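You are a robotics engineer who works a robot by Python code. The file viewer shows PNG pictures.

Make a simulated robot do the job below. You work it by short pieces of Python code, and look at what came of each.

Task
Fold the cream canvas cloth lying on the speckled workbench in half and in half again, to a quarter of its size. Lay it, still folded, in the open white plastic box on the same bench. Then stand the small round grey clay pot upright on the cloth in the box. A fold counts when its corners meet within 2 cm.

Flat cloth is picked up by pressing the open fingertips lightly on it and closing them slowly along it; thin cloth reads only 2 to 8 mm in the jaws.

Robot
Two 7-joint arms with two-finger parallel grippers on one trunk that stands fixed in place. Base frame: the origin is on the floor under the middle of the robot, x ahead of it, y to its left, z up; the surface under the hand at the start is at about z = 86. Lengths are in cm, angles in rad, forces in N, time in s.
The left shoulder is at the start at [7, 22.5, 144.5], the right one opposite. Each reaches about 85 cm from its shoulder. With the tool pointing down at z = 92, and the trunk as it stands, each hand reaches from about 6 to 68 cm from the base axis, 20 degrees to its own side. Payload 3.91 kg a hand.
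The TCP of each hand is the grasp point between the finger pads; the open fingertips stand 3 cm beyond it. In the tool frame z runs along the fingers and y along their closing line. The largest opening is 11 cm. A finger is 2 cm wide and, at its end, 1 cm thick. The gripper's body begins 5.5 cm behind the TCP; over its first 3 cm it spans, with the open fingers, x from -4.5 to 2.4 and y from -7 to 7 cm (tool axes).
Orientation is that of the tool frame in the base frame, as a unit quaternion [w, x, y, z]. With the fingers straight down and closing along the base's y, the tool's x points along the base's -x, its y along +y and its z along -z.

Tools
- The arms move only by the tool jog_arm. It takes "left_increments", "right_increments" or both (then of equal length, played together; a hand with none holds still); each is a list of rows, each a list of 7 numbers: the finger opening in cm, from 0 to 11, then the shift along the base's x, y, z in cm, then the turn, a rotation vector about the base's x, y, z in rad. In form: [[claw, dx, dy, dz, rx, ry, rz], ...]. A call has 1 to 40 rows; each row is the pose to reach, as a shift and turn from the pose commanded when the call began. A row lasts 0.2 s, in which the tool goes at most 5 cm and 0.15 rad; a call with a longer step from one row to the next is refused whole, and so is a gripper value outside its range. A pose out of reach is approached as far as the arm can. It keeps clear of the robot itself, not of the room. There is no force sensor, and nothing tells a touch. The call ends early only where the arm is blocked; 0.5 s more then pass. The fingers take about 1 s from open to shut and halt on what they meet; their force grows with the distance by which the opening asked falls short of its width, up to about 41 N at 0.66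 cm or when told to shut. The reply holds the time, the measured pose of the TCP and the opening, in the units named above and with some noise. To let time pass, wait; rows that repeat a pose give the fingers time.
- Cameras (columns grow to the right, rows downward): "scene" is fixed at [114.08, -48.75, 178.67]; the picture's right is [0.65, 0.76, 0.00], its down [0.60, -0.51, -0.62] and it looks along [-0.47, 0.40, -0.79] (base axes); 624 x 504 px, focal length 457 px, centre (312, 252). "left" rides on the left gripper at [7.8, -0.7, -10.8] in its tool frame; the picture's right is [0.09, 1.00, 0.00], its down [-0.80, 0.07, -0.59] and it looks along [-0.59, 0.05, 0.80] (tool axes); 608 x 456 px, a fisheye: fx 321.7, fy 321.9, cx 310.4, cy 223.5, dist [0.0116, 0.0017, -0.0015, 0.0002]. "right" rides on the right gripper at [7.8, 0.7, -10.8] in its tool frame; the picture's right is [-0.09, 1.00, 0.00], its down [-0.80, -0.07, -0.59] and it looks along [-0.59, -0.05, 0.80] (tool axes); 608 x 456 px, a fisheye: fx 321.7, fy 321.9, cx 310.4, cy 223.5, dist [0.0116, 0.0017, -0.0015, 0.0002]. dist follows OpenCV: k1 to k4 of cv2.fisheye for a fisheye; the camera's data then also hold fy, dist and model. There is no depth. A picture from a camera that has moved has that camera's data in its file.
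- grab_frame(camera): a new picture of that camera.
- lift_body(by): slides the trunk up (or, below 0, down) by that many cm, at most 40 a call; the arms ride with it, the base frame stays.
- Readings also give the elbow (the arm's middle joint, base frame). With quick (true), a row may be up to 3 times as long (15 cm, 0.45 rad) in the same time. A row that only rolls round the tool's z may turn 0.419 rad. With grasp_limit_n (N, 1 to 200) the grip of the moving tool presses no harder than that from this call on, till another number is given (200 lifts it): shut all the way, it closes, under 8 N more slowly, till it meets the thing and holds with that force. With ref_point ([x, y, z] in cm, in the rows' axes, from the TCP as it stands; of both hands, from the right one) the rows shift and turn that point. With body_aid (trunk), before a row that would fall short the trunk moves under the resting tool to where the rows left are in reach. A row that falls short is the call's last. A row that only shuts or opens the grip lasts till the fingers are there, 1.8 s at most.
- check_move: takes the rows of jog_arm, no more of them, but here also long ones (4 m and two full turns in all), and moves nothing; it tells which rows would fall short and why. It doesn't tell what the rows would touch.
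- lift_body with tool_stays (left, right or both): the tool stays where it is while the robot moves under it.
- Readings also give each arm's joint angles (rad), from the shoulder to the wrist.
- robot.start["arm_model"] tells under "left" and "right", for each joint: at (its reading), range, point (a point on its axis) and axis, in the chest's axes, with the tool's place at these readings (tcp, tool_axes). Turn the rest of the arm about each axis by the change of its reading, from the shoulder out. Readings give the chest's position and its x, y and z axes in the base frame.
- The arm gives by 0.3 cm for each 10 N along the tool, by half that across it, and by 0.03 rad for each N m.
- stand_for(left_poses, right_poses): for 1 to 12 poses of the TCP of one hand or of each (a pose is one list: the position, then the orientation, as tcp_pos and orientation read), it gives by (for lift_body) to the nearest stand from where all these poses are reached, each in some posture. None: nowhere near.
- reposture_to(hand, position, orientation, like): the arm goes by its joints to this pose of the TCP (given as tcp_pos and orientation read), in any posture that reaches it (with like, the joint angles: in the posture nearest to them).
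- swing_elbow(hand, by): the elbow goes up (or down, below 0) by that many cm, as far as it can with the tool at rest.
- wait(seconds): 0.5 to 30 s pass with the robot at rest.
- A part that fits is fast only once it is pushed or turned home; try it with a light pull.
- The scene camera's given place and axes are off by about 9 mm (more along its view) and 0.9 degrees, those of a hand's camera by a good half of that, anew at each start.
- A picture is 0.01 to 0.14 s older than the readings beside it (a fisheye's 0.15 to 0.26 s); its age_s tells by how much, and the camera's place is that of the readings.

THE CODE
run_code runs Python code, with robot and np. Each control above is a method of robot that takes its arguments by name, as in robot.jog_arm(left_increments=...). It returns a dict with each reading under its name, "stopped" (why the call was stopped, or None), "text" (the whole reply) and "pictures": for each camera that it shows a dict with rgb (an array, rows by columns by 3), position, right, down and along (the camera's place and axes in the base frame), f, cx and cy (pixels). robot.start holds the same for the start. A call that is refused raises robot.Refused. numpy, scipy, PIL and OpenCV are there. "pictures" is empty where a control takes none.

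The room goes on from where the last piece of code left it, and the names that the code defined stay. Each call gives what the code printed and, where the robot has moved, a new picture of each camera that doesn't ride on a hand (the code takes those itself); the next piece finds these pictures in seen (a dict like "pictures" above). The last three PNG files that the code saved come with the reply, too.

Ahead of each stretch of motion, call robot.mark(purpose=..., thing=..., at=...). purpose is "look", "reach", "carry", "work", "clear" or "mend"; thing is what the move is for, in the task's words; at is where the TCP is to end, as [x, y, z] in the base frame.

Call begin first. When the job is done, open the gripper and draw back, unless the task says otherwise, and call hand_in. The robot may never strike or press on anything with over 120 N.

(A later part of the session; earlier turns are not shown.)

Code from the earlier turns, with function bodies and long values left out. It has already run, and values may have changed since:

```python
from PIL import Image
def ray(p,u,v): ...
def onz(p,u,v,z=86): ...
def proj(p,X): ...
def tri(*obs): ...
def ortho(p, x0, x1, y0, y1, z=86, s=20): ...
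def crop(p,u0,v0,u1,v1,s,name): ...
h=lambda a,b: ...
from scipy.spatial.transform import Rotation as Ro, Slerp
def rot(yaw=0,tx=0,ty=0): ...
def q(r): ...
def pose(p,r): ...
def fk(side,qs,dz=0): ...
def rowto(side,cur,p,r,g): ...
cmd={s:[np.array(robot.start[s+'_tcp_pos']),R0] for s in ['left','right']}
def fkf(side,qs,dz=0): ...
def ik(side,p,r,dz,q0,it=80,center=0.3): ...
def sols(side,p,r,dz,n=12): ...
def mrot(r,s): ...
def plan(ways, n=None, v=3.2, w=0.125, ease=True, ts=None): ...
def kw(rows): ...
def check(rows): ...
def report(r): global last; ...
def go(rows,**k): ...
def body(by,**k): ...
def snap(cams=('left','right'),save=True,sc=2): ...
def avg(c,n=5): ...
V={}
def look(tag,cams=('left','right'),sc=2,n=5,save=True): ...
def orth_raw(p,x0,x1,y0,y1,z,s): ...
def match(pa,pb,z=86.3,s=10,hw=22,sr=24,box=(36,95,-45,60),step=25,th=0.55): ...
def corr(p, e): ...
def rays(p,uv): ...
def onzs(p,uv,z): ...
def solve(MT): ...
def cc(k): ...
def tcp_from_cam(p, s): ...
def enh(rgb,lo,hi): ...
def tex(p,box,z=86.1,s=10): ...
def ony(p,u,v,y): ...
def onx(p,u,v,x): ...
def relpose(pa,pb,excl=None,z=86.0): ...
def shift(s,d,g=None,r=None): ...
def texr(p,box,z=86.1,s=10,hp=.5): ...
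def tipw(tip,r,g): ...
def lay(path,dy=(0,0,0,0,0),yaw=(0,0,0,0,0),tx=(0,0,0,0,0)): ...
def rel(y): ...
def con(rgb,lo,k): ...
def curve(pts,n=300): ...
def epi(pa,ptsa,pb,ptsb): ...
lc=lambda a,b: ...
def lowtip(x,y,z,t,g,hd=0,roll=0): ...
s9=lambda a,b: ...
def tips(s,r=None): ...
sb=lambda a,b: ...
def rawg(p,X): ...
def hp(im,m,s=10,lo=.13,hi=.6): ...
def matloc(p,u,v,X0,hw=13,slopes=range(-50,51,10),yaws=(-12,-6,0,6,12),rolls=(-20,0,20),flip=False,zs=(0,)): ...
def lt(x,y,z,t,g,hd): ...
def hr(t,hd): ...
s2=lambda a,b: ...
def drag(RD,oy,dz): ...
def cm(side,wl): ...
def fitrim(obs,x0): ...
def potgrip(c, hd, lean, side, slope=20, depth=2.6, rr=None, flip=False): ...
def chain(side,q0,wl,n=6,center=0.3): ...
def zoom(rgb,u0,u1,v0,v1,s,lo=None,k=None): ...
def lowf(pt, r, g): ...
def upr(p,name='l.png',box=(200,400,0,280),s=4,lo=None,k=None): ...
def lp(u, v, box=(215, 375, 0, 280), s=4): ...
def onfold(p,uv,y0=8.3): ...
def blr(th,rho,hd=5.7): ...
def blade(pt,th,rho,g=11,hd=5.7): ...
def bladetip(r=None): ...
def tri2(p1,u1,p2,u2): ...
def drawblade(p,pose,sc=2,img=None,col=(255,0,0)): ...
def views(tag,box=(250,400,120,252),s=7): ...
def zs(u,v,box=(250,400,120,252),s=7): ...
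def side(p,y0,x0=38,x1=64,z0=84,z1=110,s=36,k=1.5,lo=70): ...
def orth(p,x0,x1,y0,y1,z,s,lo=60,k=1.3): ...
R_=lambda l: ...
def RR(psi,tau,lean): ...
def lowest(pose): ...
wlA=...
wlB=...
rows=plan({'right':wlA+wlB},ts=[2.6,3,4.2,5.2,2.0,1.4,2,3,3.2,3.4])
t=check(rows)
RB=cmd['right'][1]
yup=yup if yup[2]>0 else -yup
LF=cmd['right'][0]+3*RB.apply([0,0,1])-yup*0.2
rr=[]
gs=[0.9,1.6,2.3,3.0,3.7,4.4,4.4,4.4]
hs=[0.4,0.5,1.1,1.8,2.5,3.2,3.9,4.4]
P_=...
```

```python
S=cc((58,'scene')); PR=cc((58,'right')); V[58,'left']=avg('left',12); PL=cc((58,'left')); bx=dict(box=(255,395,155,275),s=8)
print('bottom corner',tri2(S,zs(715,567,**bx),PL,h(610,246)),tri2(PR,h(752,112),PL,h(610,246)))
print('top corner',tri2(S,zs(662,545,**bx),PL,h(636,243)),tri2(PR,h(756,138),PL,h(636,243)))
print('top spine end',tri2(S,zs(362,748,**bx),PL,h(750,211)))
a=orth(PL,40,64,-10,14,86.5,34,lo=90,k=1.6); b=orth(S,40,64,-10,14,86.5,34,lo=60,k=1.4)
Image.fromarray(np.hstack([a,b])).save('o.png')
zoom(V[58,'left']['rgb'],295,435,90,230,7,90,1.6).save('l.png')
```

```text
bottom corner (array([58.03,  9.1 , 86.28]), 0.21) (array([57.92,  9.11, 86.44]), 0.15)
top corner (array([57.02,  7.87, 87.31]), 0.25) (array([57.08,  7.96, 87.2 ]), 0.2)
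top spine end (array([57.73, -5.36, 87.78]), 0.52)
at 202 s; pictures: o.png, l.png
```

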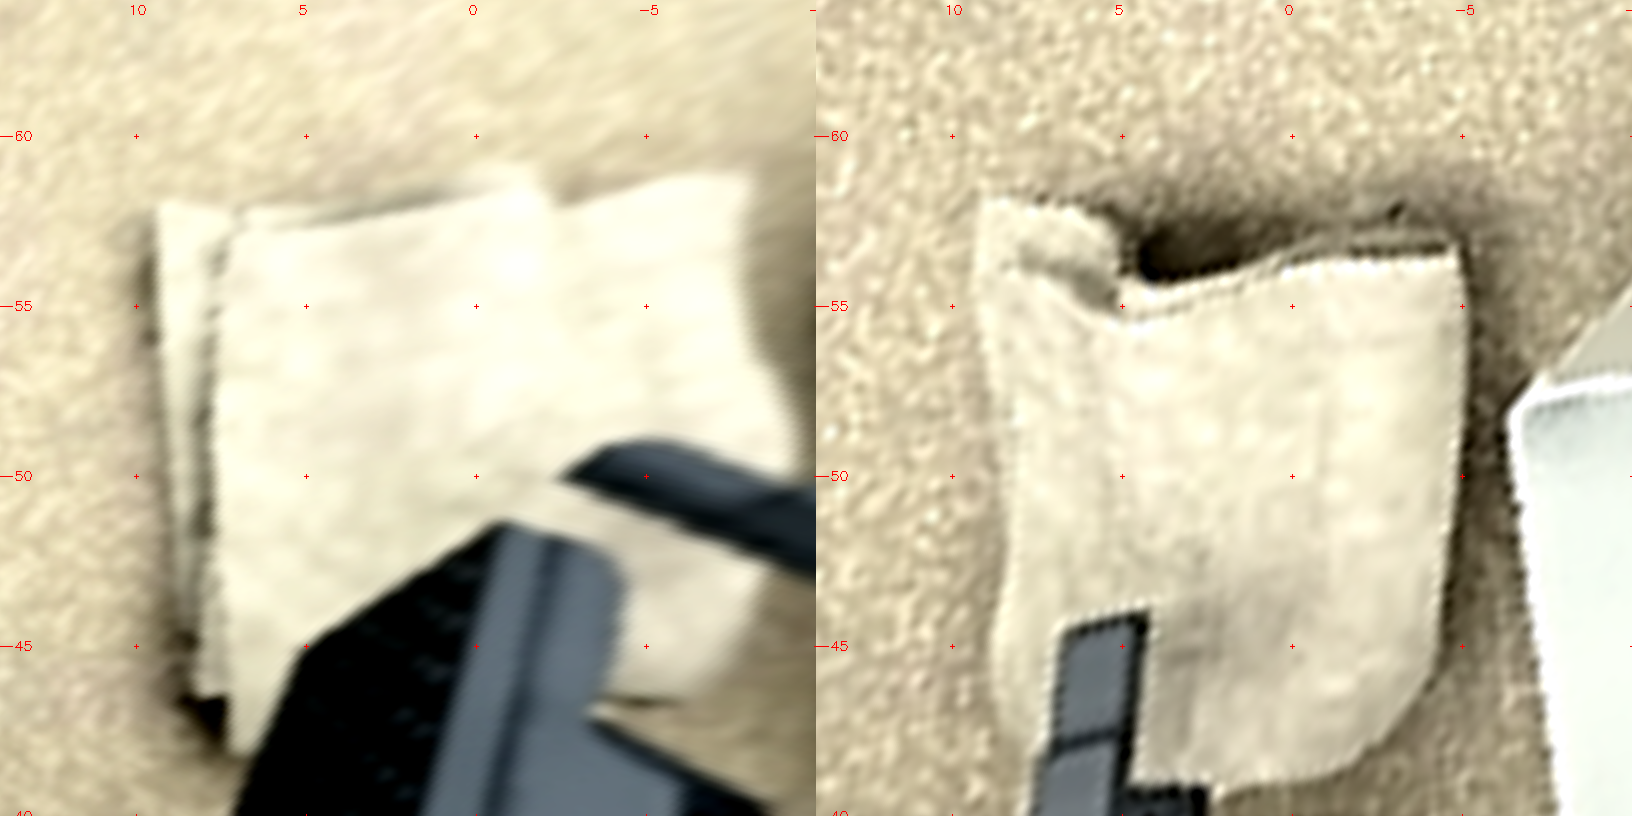

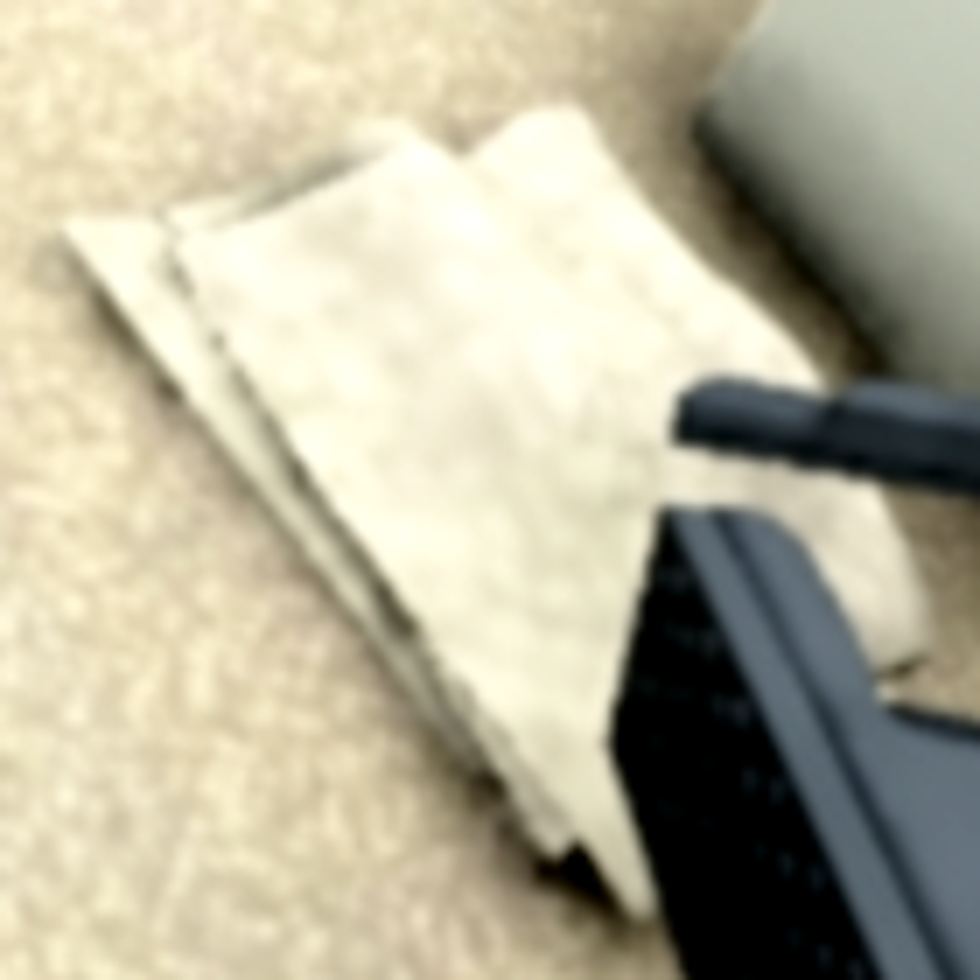

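```python
RT=rot(-180,0,-13)
wl=[tipw([52,18,99],blr(50,78,-25),3),tipw([57.6,7.3,91],RT,0)]
rows=plan({'left':wl},v=3.0,w=0.125)
t=check(rows)
print(cm('left',wl+[tipw([58.2,7,86.6],RT,0),tipw([58.5,8.4,86.6],RT,0)]))
if 'every row' in t:
    robot.mark(purpose='reach',thing='cream canvas cloth',at=[float(v) for v in wl[-1][0]])
    r=go(rows); look(59,('left',),n=8)
    Image.fromarray(orth(cc((59,'left')),44,62,-8,13,86.8,50,lo=90,k=1.6)).save('o.png')
```

```text
12 rows: every row is in reach
every row is in reach
t 205.2 stopped None chest [0.68, 0.04, 133.61]
left pos [57.04, 7.15, 94.34] err [ 0.11 -0.15  0.42] roterr(deg) [0.11 0.03 0.01] open 0.0 q [1.016, 0.304, -1.108, 1.211, -1.408, -0.744, -0.909] el [32.22, 29.87, 119.32]
right pos [45.04, 2.15, 90.65] err [-0.17 -0.03 -0.03] roterr(deg) [ 0.19  0.03 -0.05] open 4.39 q [1.501, 0.145, -2.393, 1.827, -0.305, -1.051, -1.908] el [36.75, -25.33, 130.21]
at 205 s; pictures: scene, left.png, o.png
```

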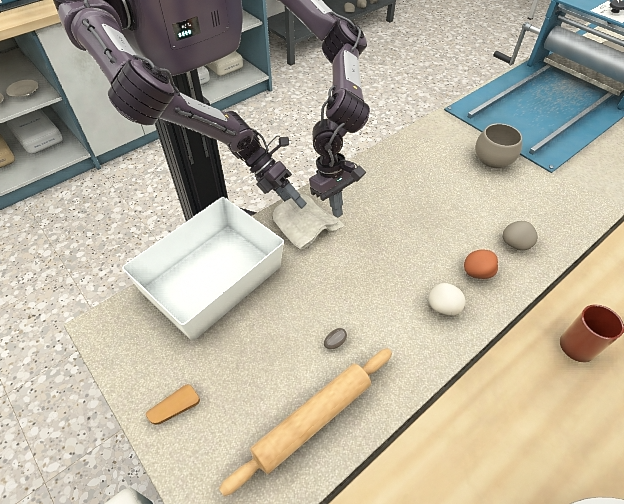

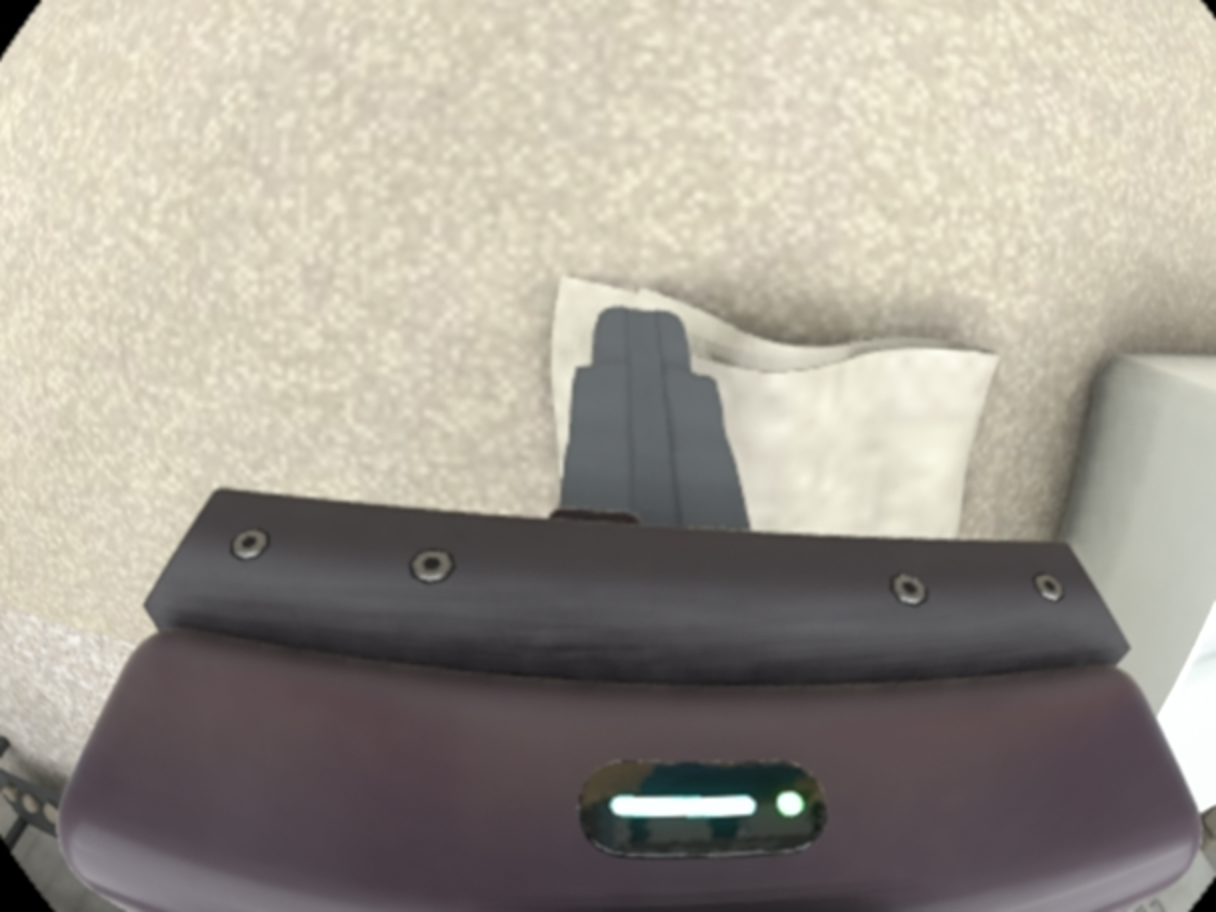

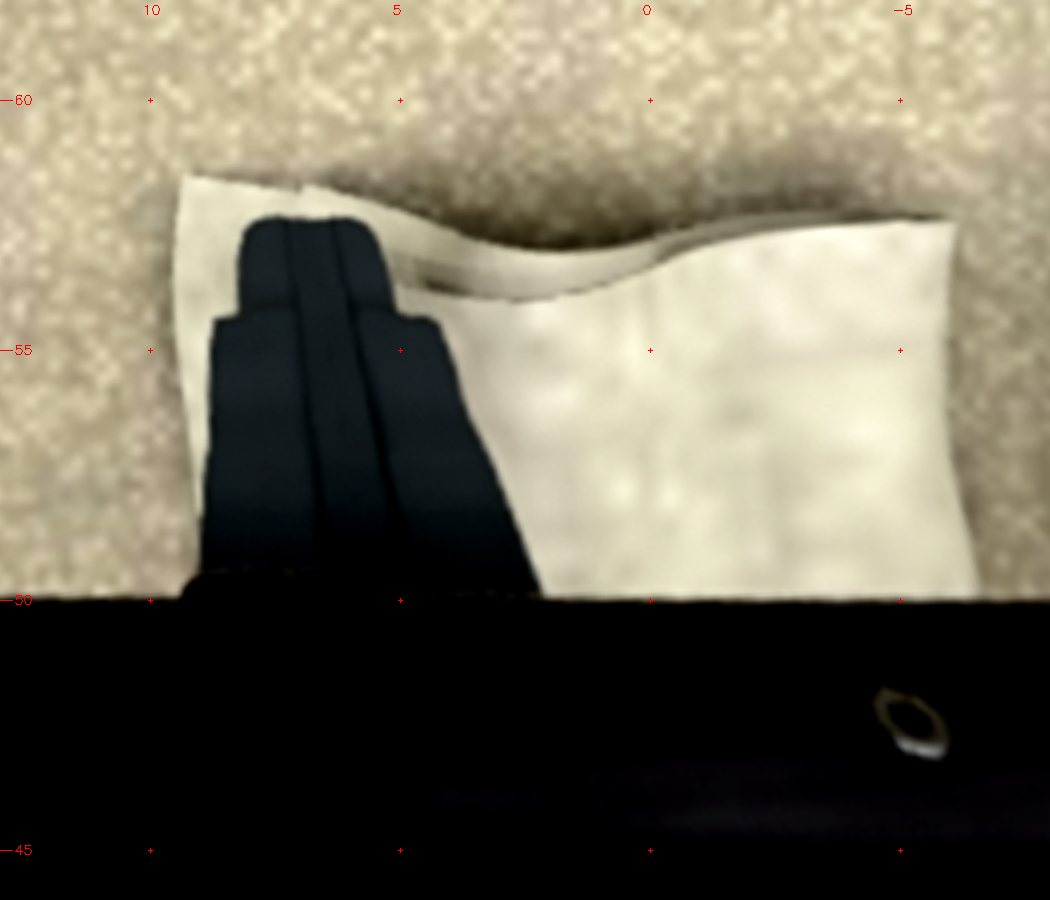

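```python
V[59,'left']=avg('left',20); V[59,'scene']=avg('scene',25); V[59,'right']=avg('right',12)
zoom(V[59,'left']['rgb'],265,405,125,205,9,130,2.2).save('l.png')
zoom(V[59,'scene']['rgb'],312,352,205,240,28,60,1.4).save('z.png')
zoom(V[59,'right']['rgb'],300,420,30,130,10,150,2.4).save('r.png')
```

```text
at 205 s; pictures: l.png, z.png, r.png
```

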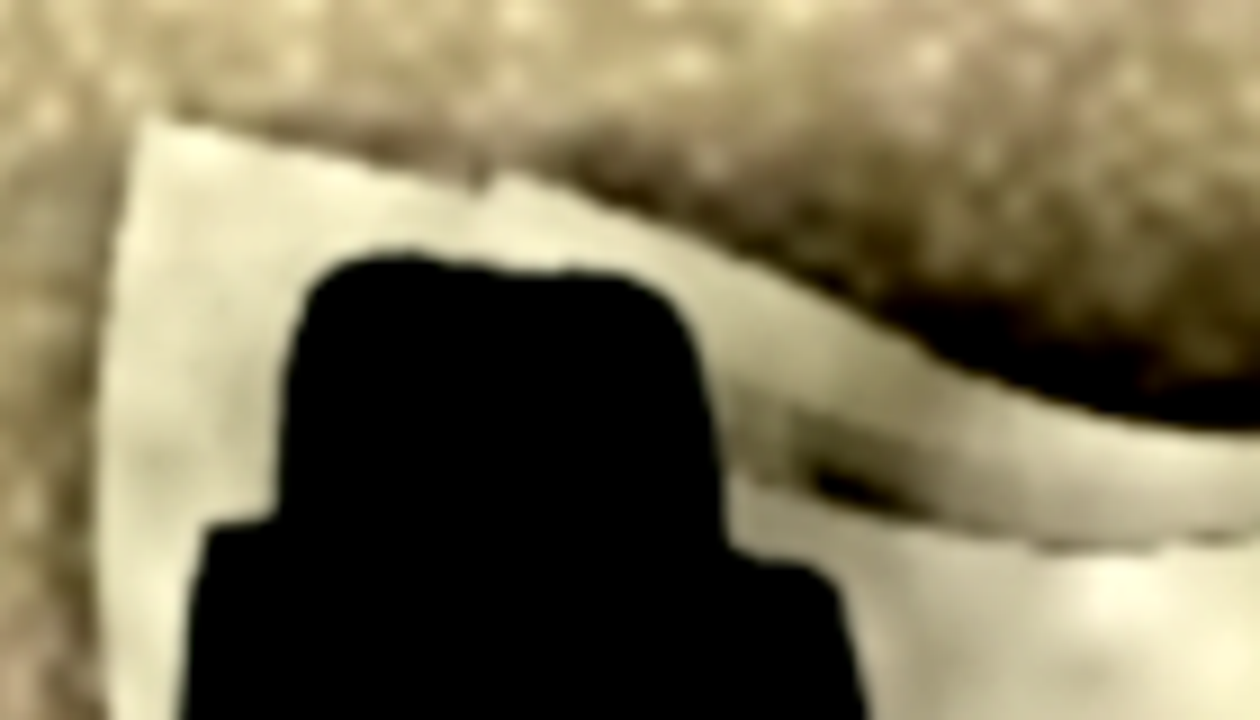

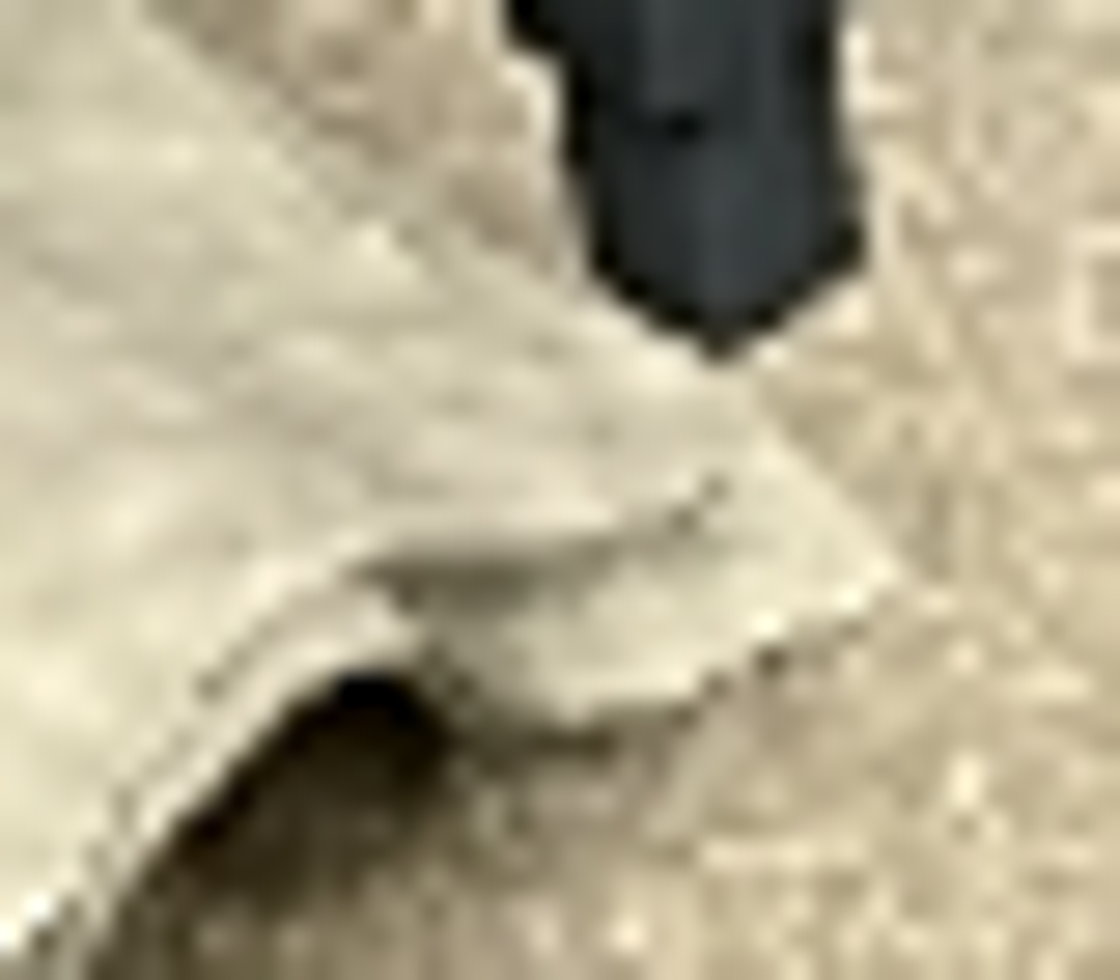

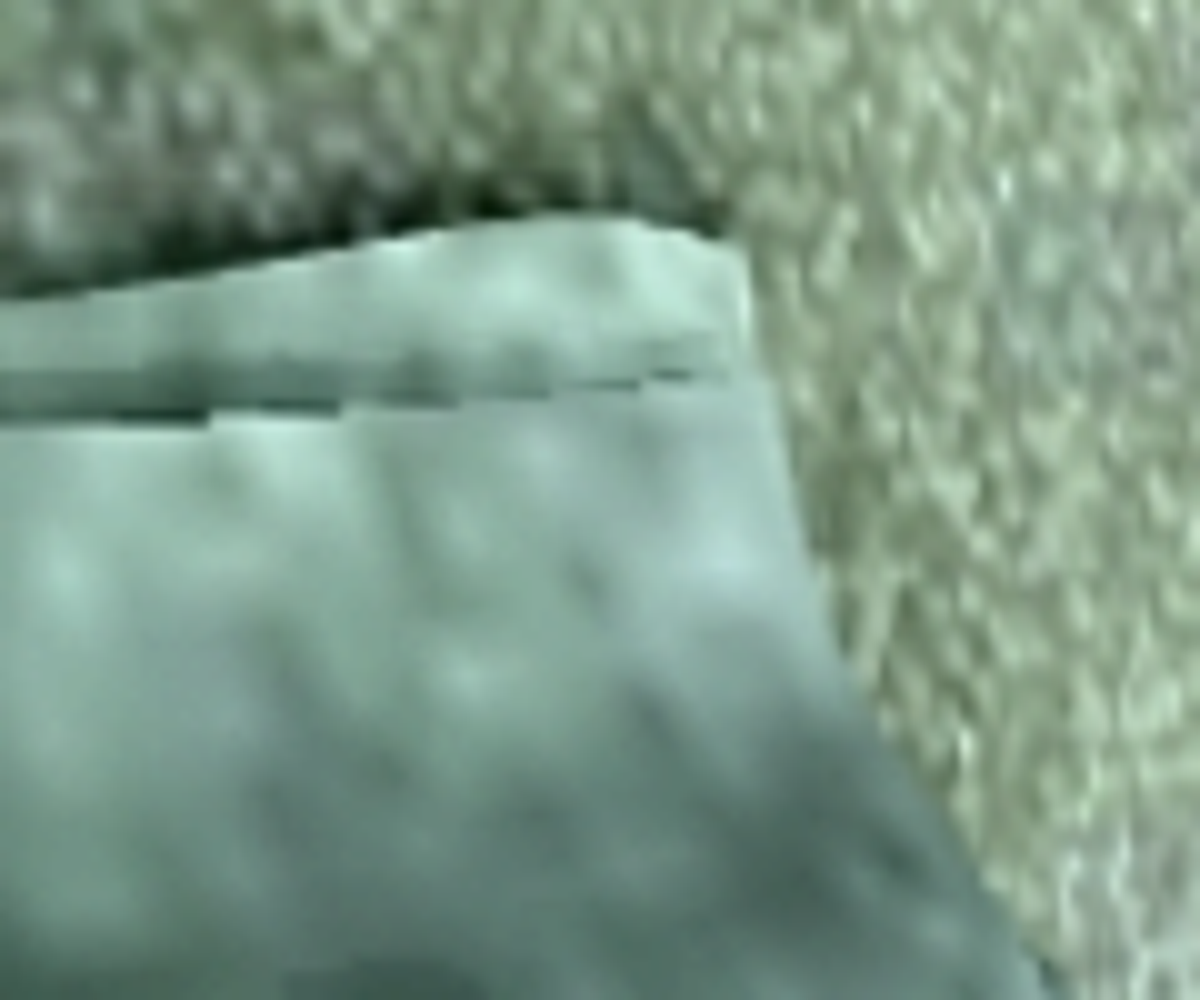

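```python
robot.mark(purpose='work',thing='cream canvas cloth',at=[57.8,6.3,89.4])
rows=plan({'left':[tipw([58.35,6.4,88.2],RT,0),tipw([58.38,6.4,86.35],RT,0)]},ts=[2.5,2.5])
r=go(rows); print(tips('left')); look(60,('left',),n=10)
zoom(V[60,'left']['rgb'],250,420,105,225,7,110,1.9).save('left.png')
```

```text
t 207.1 stopped None chest [0.68, 0.04, 133.61]
left pos [57.73, 6.37, 89.43] err [ 0.02 -0.03  0.16] roterr(deg) [0.11 0.03 0.01] open 0.0 q [0.981, 0.258, -1.175, 1.082, -1.227, -0.731, -1.047] el [31.82, 28.32, 117.86]
right pos [45.03, 2.15, 90.65] err [-0.18 -0.03 -0.03] roterr(deg) [ 0.19  0.03 -0.05] open 4.39 q [1.501, 0.145, -2.393, 1.827, -0.305, -1.051, -1.906] el [36.75, -25.33, 130.21]
[array([58.4 ,  6.38, 86.51]), array([58.4 ,  6.38, 86.51])]
at 207 s; pictures: scene, left.png
```

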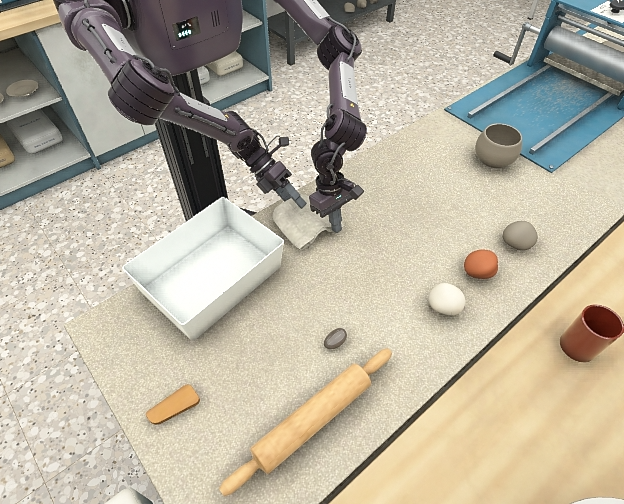

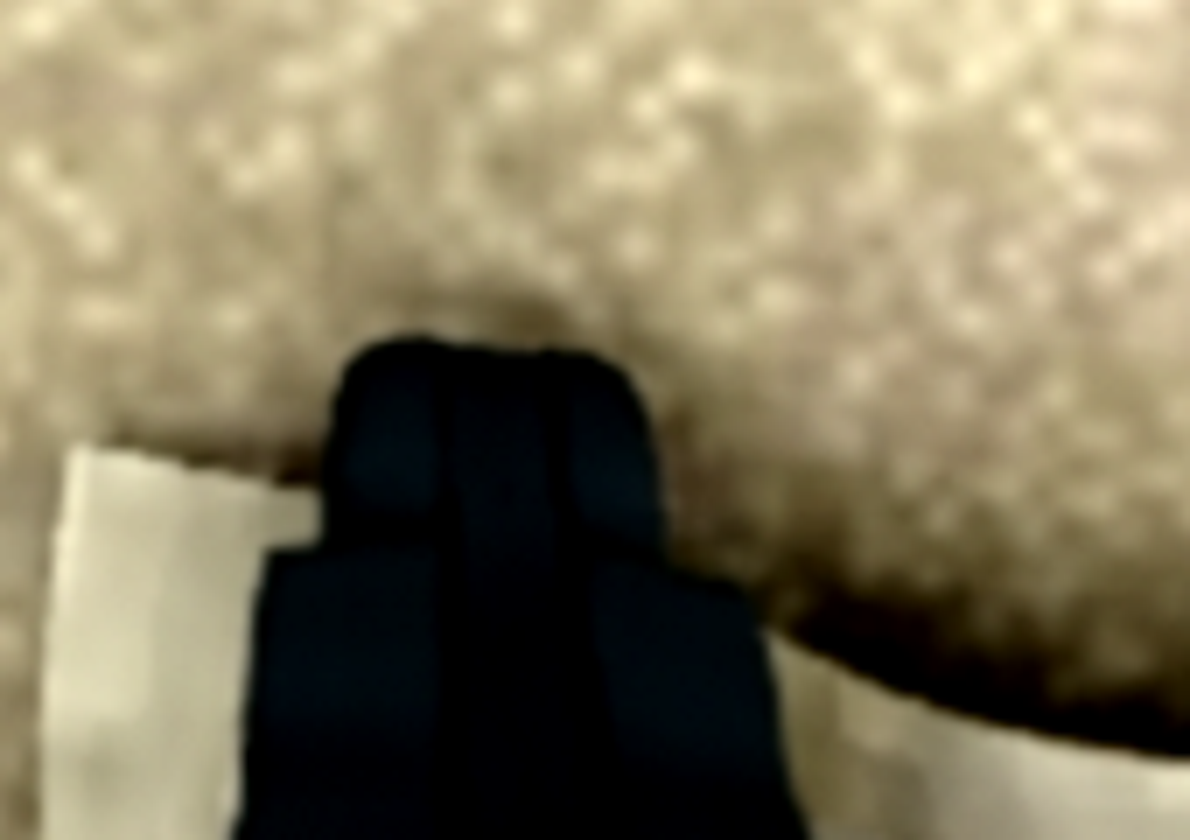

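```python
rr=[rowto('left',cmd['left'],*tipw([58.38,y,86.22],RT,0)) for y in (6.4,6.7,7.1,7.5,7.9,8.2)]
r=go({'left':np.array(rr,float)}); print(tips('left'))
V[61,'left']=avg('left',12); V[61,'scene']=avg('scene',20); V[61,'right']=avg('right',8)
zoom(V[61,'left']['rgb'],240,560,105,285,4,110,1.9).save('left.png')
zoom(V[61,'scene']['rgb'],290,355,195,252,17,60,1.4).save('z.png')
zoom(V[61,'right']['rgb'],260,440,20,180,6,120,1.9).save('r.png')
```

```text
t 208.6 stopped None chest [0.55, -0.07, 133.63]
left pos [57.72, 8.04, 89.41] err [ 0.01 -0.16  0.27] roterr(deg) [ 0.    0.14 -0.  ] open 0.0 q [0.974, 0.3, -1.171, 1.107, -1.222, -0.716, -1.063] el [31.57, 29.64, 118.18]
right pos [45.02, 2.13, 90.66] err [-0.19 -0.05 -0.02] roterr(deg) [ 0.19  0.03 -0.05] open 4.39 q [1.501, 0.143, -2.393, 1.826, -0.304, -1.051, -1.908] el [36.75, -25.33, 130.21]
[array([58.39,  8.04, 86.49]), array([58.39,  8.04, 86.49])]
at 209 s; pictures: scene, left.png, z.png, r.png
```

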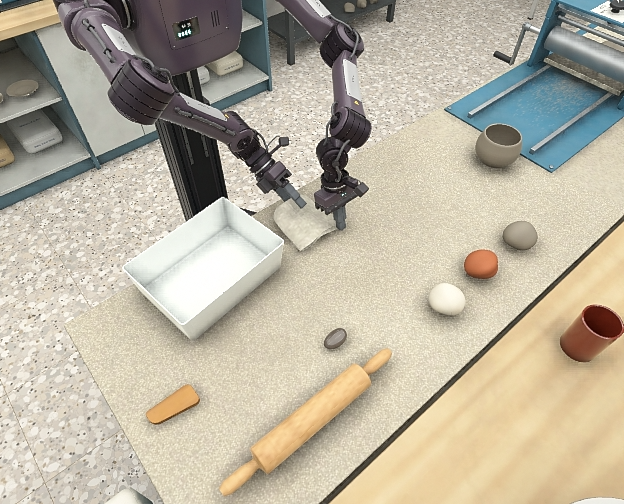

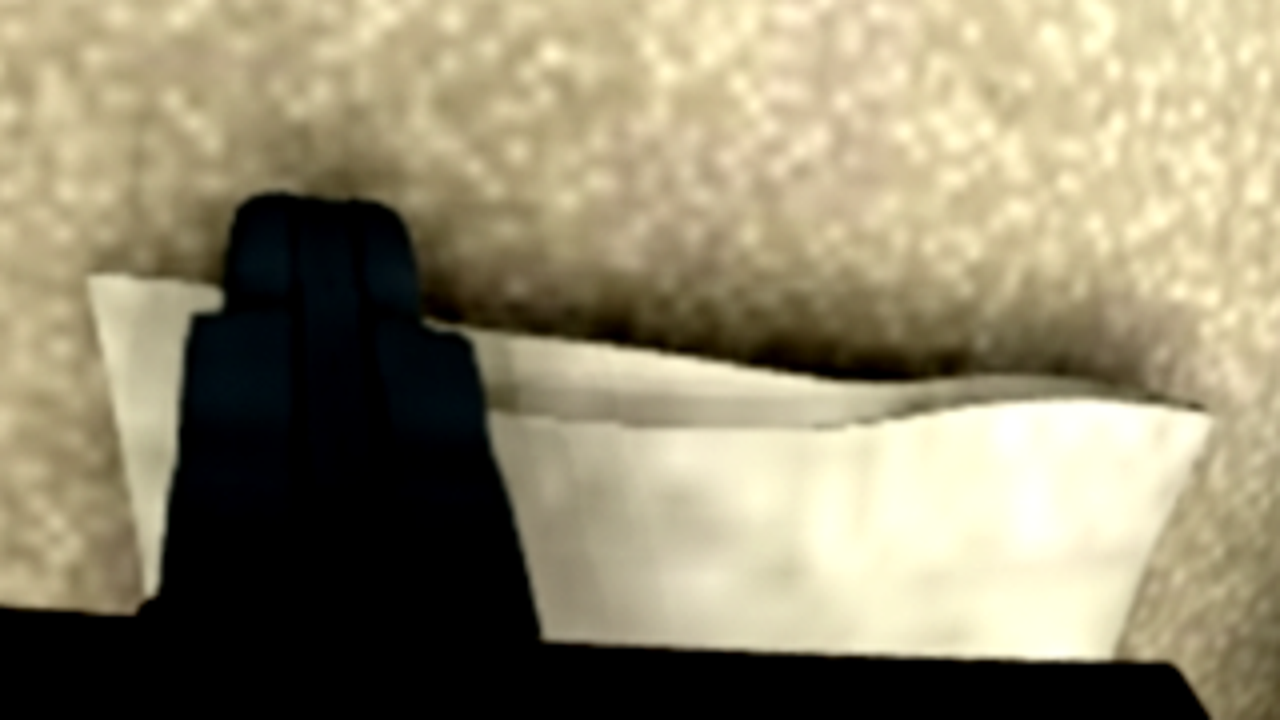

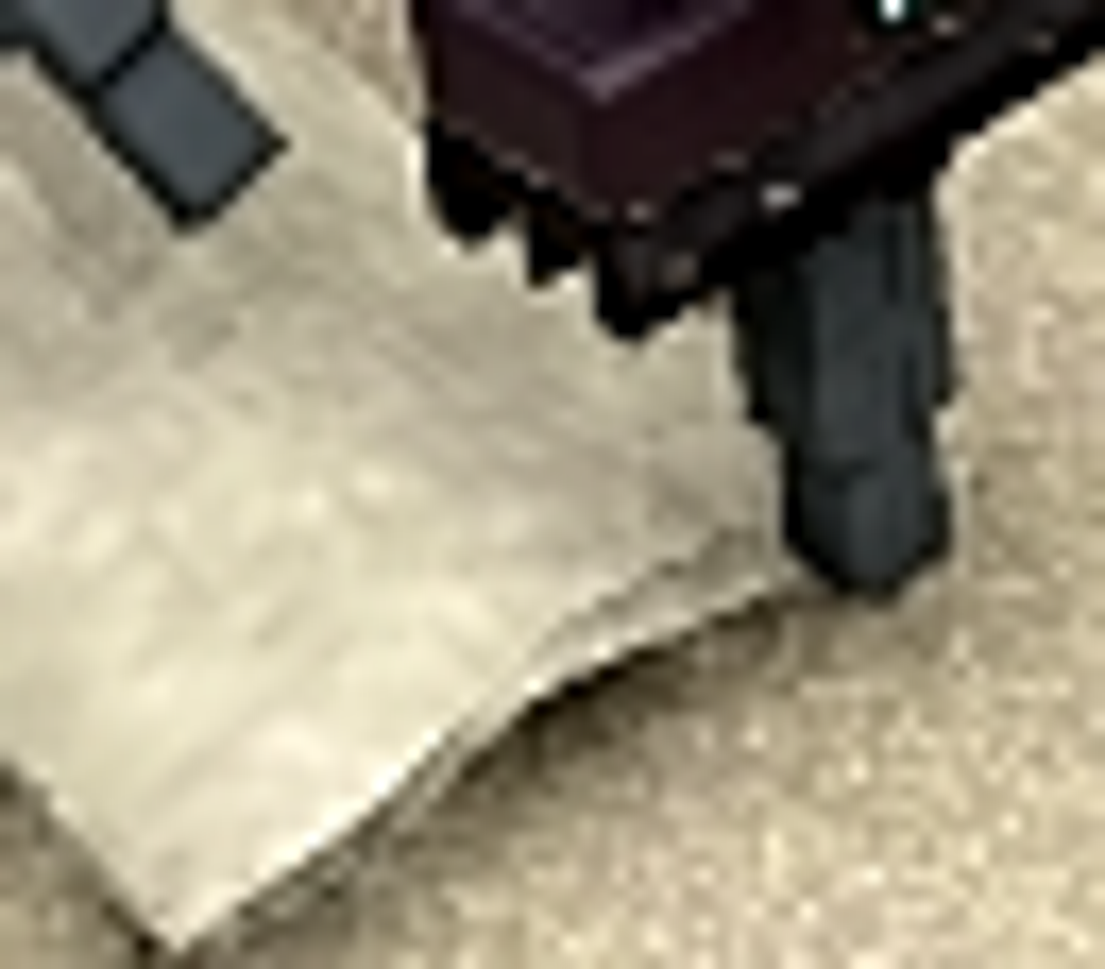

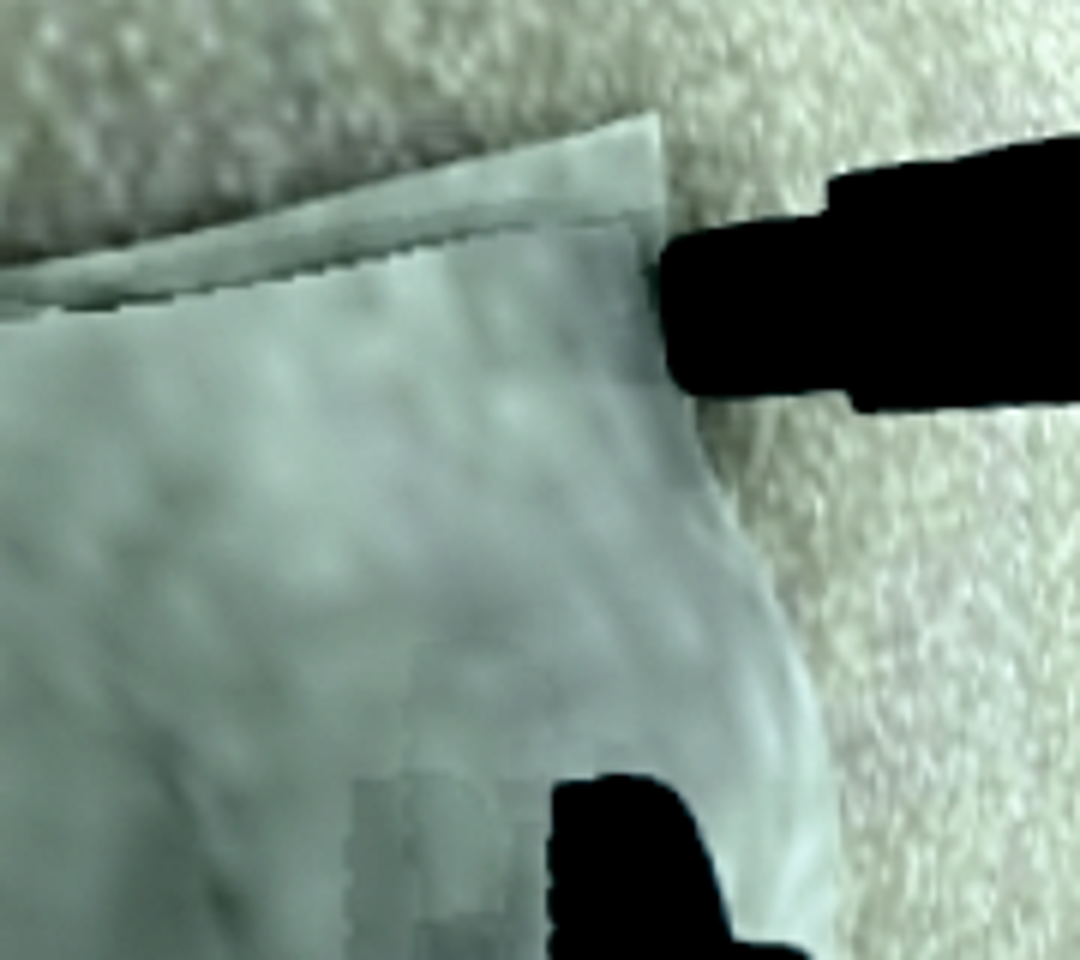

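```python
RT2=rot(-180,-14,-19)
print(RT2.apply([0,0,1]))
wl=[tipw([58.5,7.6,89],RT,0),tipw([58.3,1,92],rot(-180,-8,-16),0)]
wl2=[tipw([56,-6.8,90.5],RT2,0),tipw([55,-7.2,86.9],RT2,0),tipw([55,-4.5,86.9],RT2,0)]
print(cm('left',wl+wl2)); print([lowest(w_) for w_ in wl2])
rows=plan({'left':wl},v=2.2)
t=check(rows)
if 'every row' in t:
    robot.mark(purpose='reach',thing='cream canvas cloth',at=[float(v) for v in wl2[1][0]])
    r=go(rows)
    V[62,'left']=avg('left',12); V[62,'scene']=avg('scene',20); V[62,'right']=avg('right',8)
    Image.fromarray(orth(cc((62,'left')),47,62,-8,13,86.6,56,lo=110,k=1.9)).save('o.png')
    zoom(V[62,'scene']['rgb'],270,360,185,255,12,60,1.4).save('z.png')
    zoom(V[62,'right']['rgb'],150,440,20,260,4,120,1.9).save('r.png')
```

```text
[ 0.32 -0.24 -0.92]
every row is in reach
[(array([49.28,  1.83, 95.18]), array([55.09, -5.87, 89.94])), (array([48.28,  1.43, 91.58]), array([54.09, -6.27, 86.34])), (array([48.28,  4.13, 91.58]), array([54.09, -3.57, 86.34]))]
7 rows: every row is in reach
t 210.5 stopped None chest [0.6, 0.03, 133.61]
left pos [57.37, 1.31, 95.13] err [-0.11 -0.1   0.28] roterr(deg) [ 0.3  -0.11 -0.07] open 0.0 q [0.998, 0.257, -1.107, 1.234, -1.265, -0.714, -0.942] el [32.59, 28.45, 118.53]
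right pos [45.05, 2.14, 90.65] err [-0.16 -0.04 -0.03] roterr(deg) [ 0.19  0.03 -0.05] open 4.39 q [1.501, 0.145, -2.393, 1.827, -0.305, -1.051, -1.906] el [36.75, -25.33, 130.21]
at 210 s; pictures: scene, o.png, z.png, r.png
```

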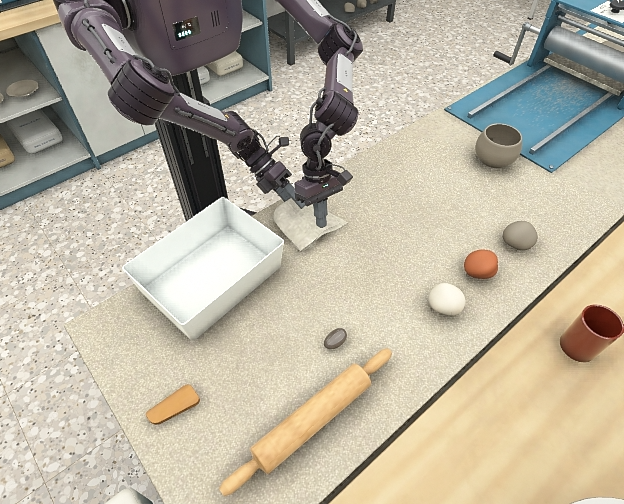

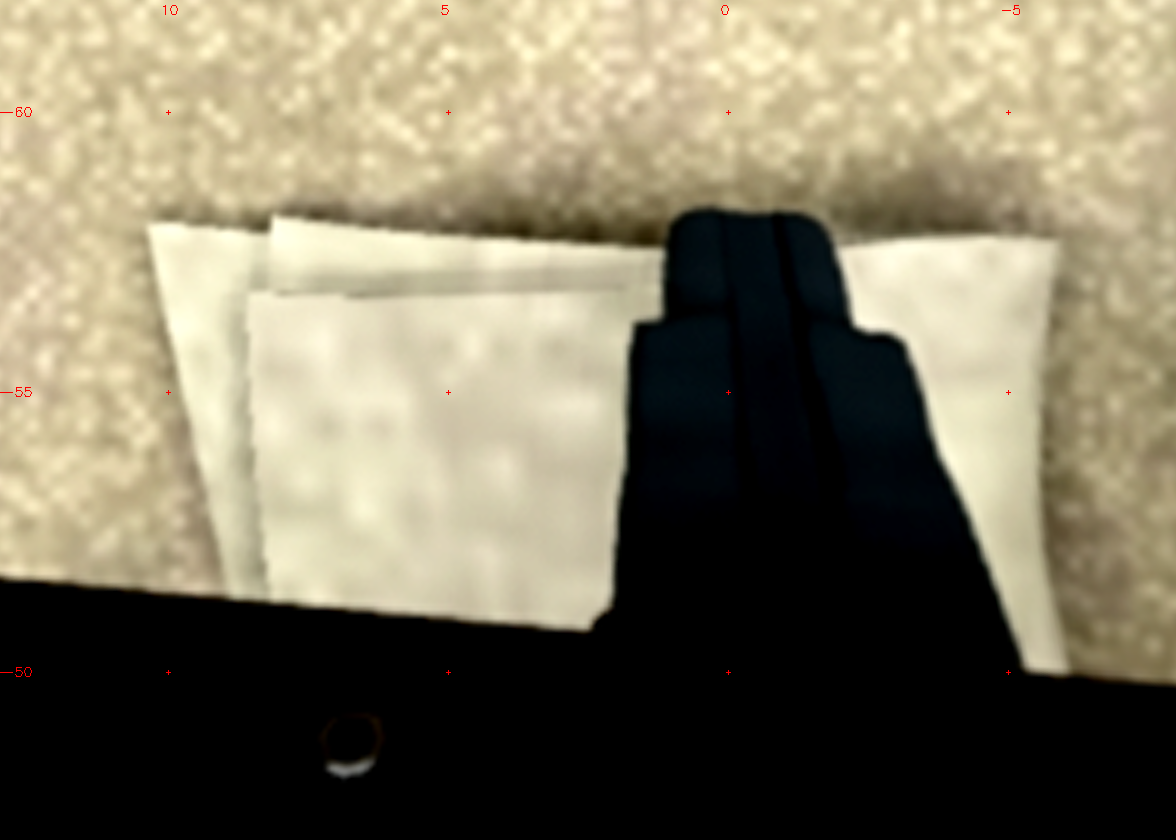

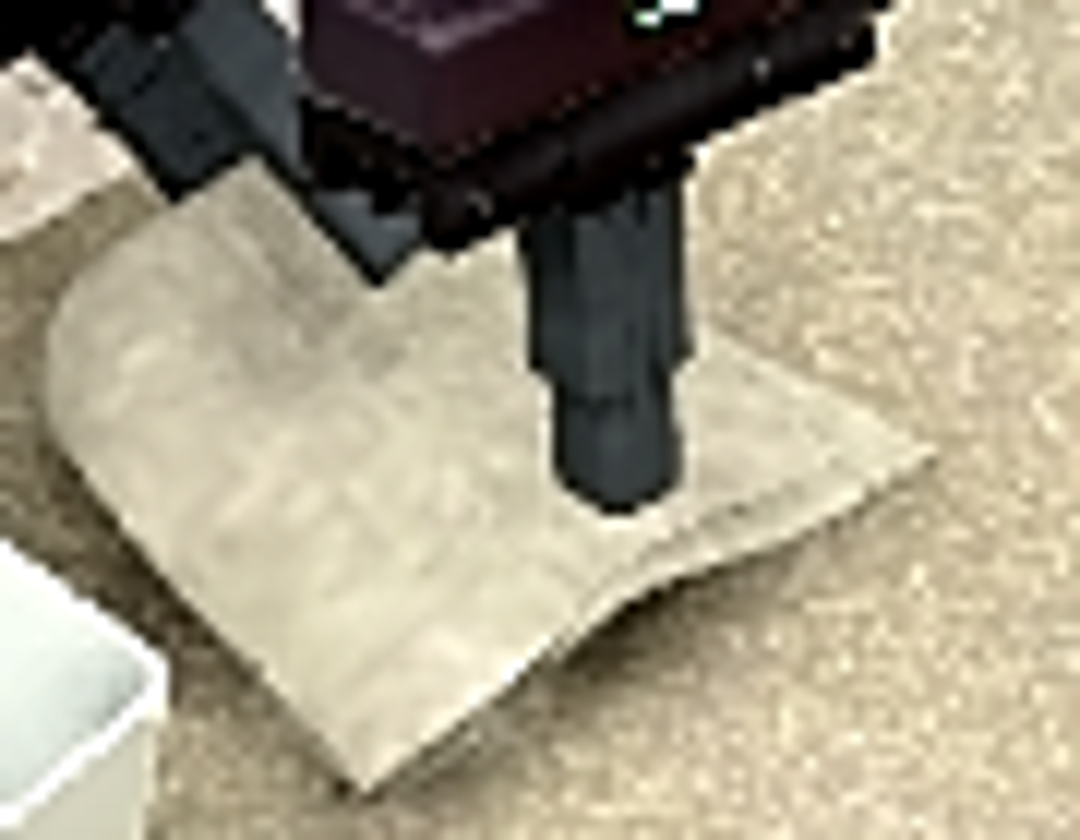

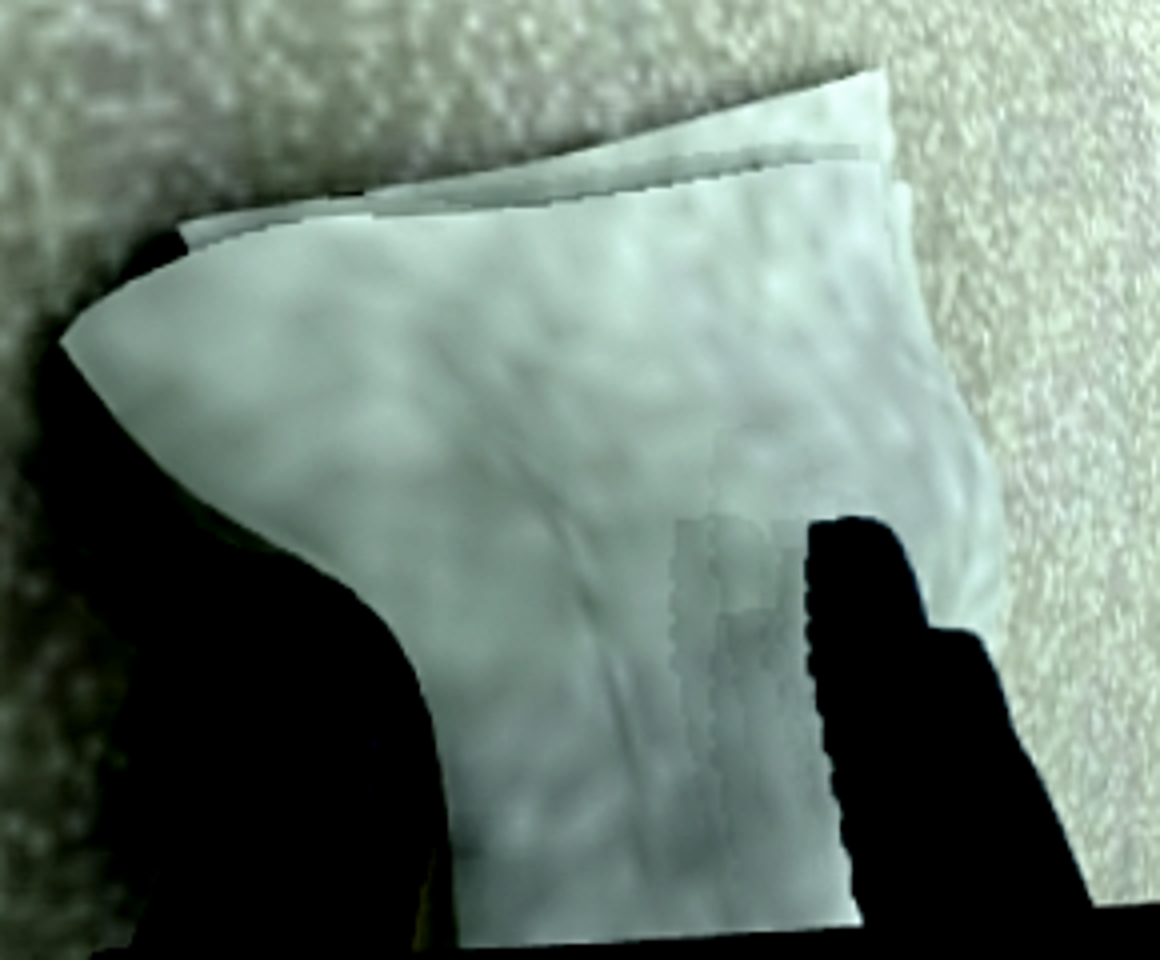

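```python
from scipy.spatial import cKDTree
def boxpts(lo,hi,st=0.7):
    g=[np.linspace(a,b,max(2,int(np.ceil((b-a)/st))+1)) for a,b in zip(lo,hi)]
    P_=np.stack(np.meshgrid(*g,indexing='ij'),-1).reshape(-1,3)
    m=np.any(np.isclose(P_,lo)|np.isclose(P_,hi),1); return P_[m]
def grippts(pose,side_='left',fingers=True):
    P_,r_,g_=pose; cy=-.7 if side_=='left' else .7
    L=[boxpts([-2.5,-7,-11],[2.4,7,-5.5]),boxpts([-4.6,-2.5,-11],[-2.4,2.5,-5.5]),boxpts([-3.8,-3.8,-23],[3.8,3.8,-11],1),boxpts([4,cy-2.2,-15],[10.3,cy+2.2,-9],1)]
    if fingers:
        for s_ in(-1,1):
            a,b=sorted([s_*g_/2,s_*(g_/2+1)]); L.append(boxpts([-1,a,0],[1,b,3],.5))
            a,b=sorted([s_*g_/2,s_*(g_/2+1.5)]); L.append(boxpts([-1,a,-5.5],[1,b,0],.5))
    return P_+r_.apply(np.vstack(L))
RIMC=np.array([[38,-13.3],[58.6,-11.0],[62.6,-39.9],[41.7,-42.6]]); BC=RIMC.mean(0)
BP=[]
for z in np.linspace(86.4,96.2,15):
    k=(96.2-z)/9.8*1.2
    Cn=np.array([c-k*1.41*(c-BC)/np.linalg.norm(c-BC) for c in RIMC])
    for i in range(4): BP+= [np.r_[Cn[i]+(Cn[(i+1)%4]-Cn[i])*t,z] for t in np.linspace(0,1,60)]
BOXT=cKDTree(np.array(BP))
RTr=cKDTree(grippts((np.array(last['right_tcp_pos']),cmd['right'][1],4.4),'right'))
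res=[]; q0=np.array(last['left_joint angles'])
for yaw in (-180,-195,-210,-225):
  for tx in (-6,-10,-14,-18,-22):
    for ty in (-8,-12,-16,-20):
        r_=rot(yaw,tx,ty); a=tipw([55.3,-7.0,87],r_,0); b=tipw([55.3,-4.2,87],r_,0)
        db=BOXT.query(grippts(a))[0].min(); dr=min(RTr.query(grippts(b))[0].min(),RTr.query(grippts(a))[0].min())
        x,e,m,el=ik('left',a[0],r_,-10.5,q0,it=30)
        if e<.1: res.append((round(min(db,dr),2),yaw,tx,ty,round(db,2),round(dr,2),round(m,2),round(x[3],2)))
for x in sorted(res,reverse=True)[:14]: print(x)
```

```text
(np.float64(1.65), -180, -22, -8, np.float64(1.65), np.float64(1.88), np.float64(0.41), np.float64(1.01))
(np.float64(1.63), -195, -22, -8, np.float64(1.63), np.float64(2.18), np.float64(0.43), np.float64(1.02))
(np.float64(1.55), -210, -22, -8, np.float64(1.55), np.float64(2.01), np.float64(0.45), np.float64(1.02))
(np.float64(1.45), -195, -22, -12, np.float64(1.57), np.float64(1.45), np.float64(0.5), np.float64(1.11))
(np.float64(1.29), -180, -22, -12, np.float64(1.55), np.float64(1.29), np.float64(0.48), np.float64(1.11))
(np.float64(1.17), -225, -18, -8, np.float64(1.17), np.float64(1.48), np.float64(0.42), np.float64(0.99))
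(np.float64(1.15), -210, -22, -12, np.float64(1.44), np.float64(1.15), np.float64(0.52), np.float64(1.12))
(np.float64(1.0), -195, -18, -8, np.float64(1.0), np.float64(2.28), np.float64(0.39), np.float64(0.98))
(np.float64(0.93), -180, -18, -8, np.float64(0.93), np.float64(1.99), np.float64(0.38), np.float64(0.97))
(np.float64(0.92), -210, -18, -8, np.float64(0.92), np.float64(2.18), np.float64(0.41), np.float64(0.98))
(np.float64(0.91), -225, -22, -8, np.float64(1.9), np.float64(0.91), np.float64(0.47), np.float64(1.03))
(np.float64(0.9), -195, -18, -12, np.float64(0.9), np.float64(1.34), np.float64(0.45), np.float64(1.08))
(np.float64(0.8), -180, -18, -12, np.float64(0.8), np.float64(1.46), np.float64(0.44), np.float64(1.08))
(np.float64(0.8), -225, -18, -12, np.float64(1.12), np.float64(0.8), np.float64(0.49), np.float64(1.09))
at 210 s; pictures: none, as the robot has not moved
```

```python
RT2=rot(-188,-22,-9); OL=np.array([0,-0.05,0.25])
wl=[tipw(np.array([56.5,-5.2,91.5])-OL,rot(-186,-19,-11),0),tipw(np.array([55.6,-7.15,89.2])-OL,RT2,0),tipw(np.array([55.5,-7.15,87.1])-OL,RT2,0),tipw(np.array([55.5,-6.6,87.0])-OL,RT2,0),tipw(np.array([55.45,-5.3,87.0])-OL,RT2,0)]
rows=plan({'left':wl},ts=[3.4,1.8,1.8,1.2,2.6])
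t=check(rows)
P0_,R0_=cmd['left']
print('min clearance',min(BOXT.query(grippts((P0_+a[1:4],Ro.from_rotvec(a[4:])*R0_,0)))[0].min() for a in rows['left']),min(RTr.query(grippts((P0_+a[1:4],Ro.from_rotvec(a[4:])*R0_,0)))[0].min() for a in rows['left']))
def v3(tag):
    V[tag,'left']=avg('left',12); V[tag,'scene']=avg('scene',20); V[tag,'right']=avg('right',8)
    Image.fromarray(orth(cc((tag,'left')),47,62,-8,13,86.6,56,lo=110,k=1.9)).save('o.png')
    zoom(V[tag,'scene']['rgb'],270,360,185,255,12,60,1.4).save('z.png')
    zoom(V[tag,'right']['rgb'],150,440,20,260,4,120,1.9).save('r.png')
if 'every row' in t:
    robot.mark(purpose='work',thing='cream canvas cloth',at=[float(v) for v in wl[-1][0]])
    r=go(rows); print(tips('left')); v3(63)
```

```text
13 rows: every row is in reach
min clearance 1.4844830182063906 1.9597789829508305
t 213.5 stopped None chest [0.59, 0.02, 133.61]
left pos [54.92, -4.34, 89.82] err [-0.07 -0.21  0.32] roterr(deg) [ 0.12  0.17 -0.34] open 0.0 q [0.908, 0.204, -1.129, 1.105, -1.065, -0.466, -1.225] el [31.0, 26.73, 116.11]
right pos [45.04, 2.14, 90.65] err [-0.17 -0.04 -0.03] roterr(deg) [ 0.19  0.03 -0.05] open 4.39 q [1.501, 0.145, -2.393, 1.826, -0.305, -1.051, -1.906] el [36.75, -25.33, 130.21]
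[array([55.36, -5.46, 87.07]), array([55.36, -5.46, 87.07])]
at 214 s; pictures: scene, o.png, z.png, r.png
```

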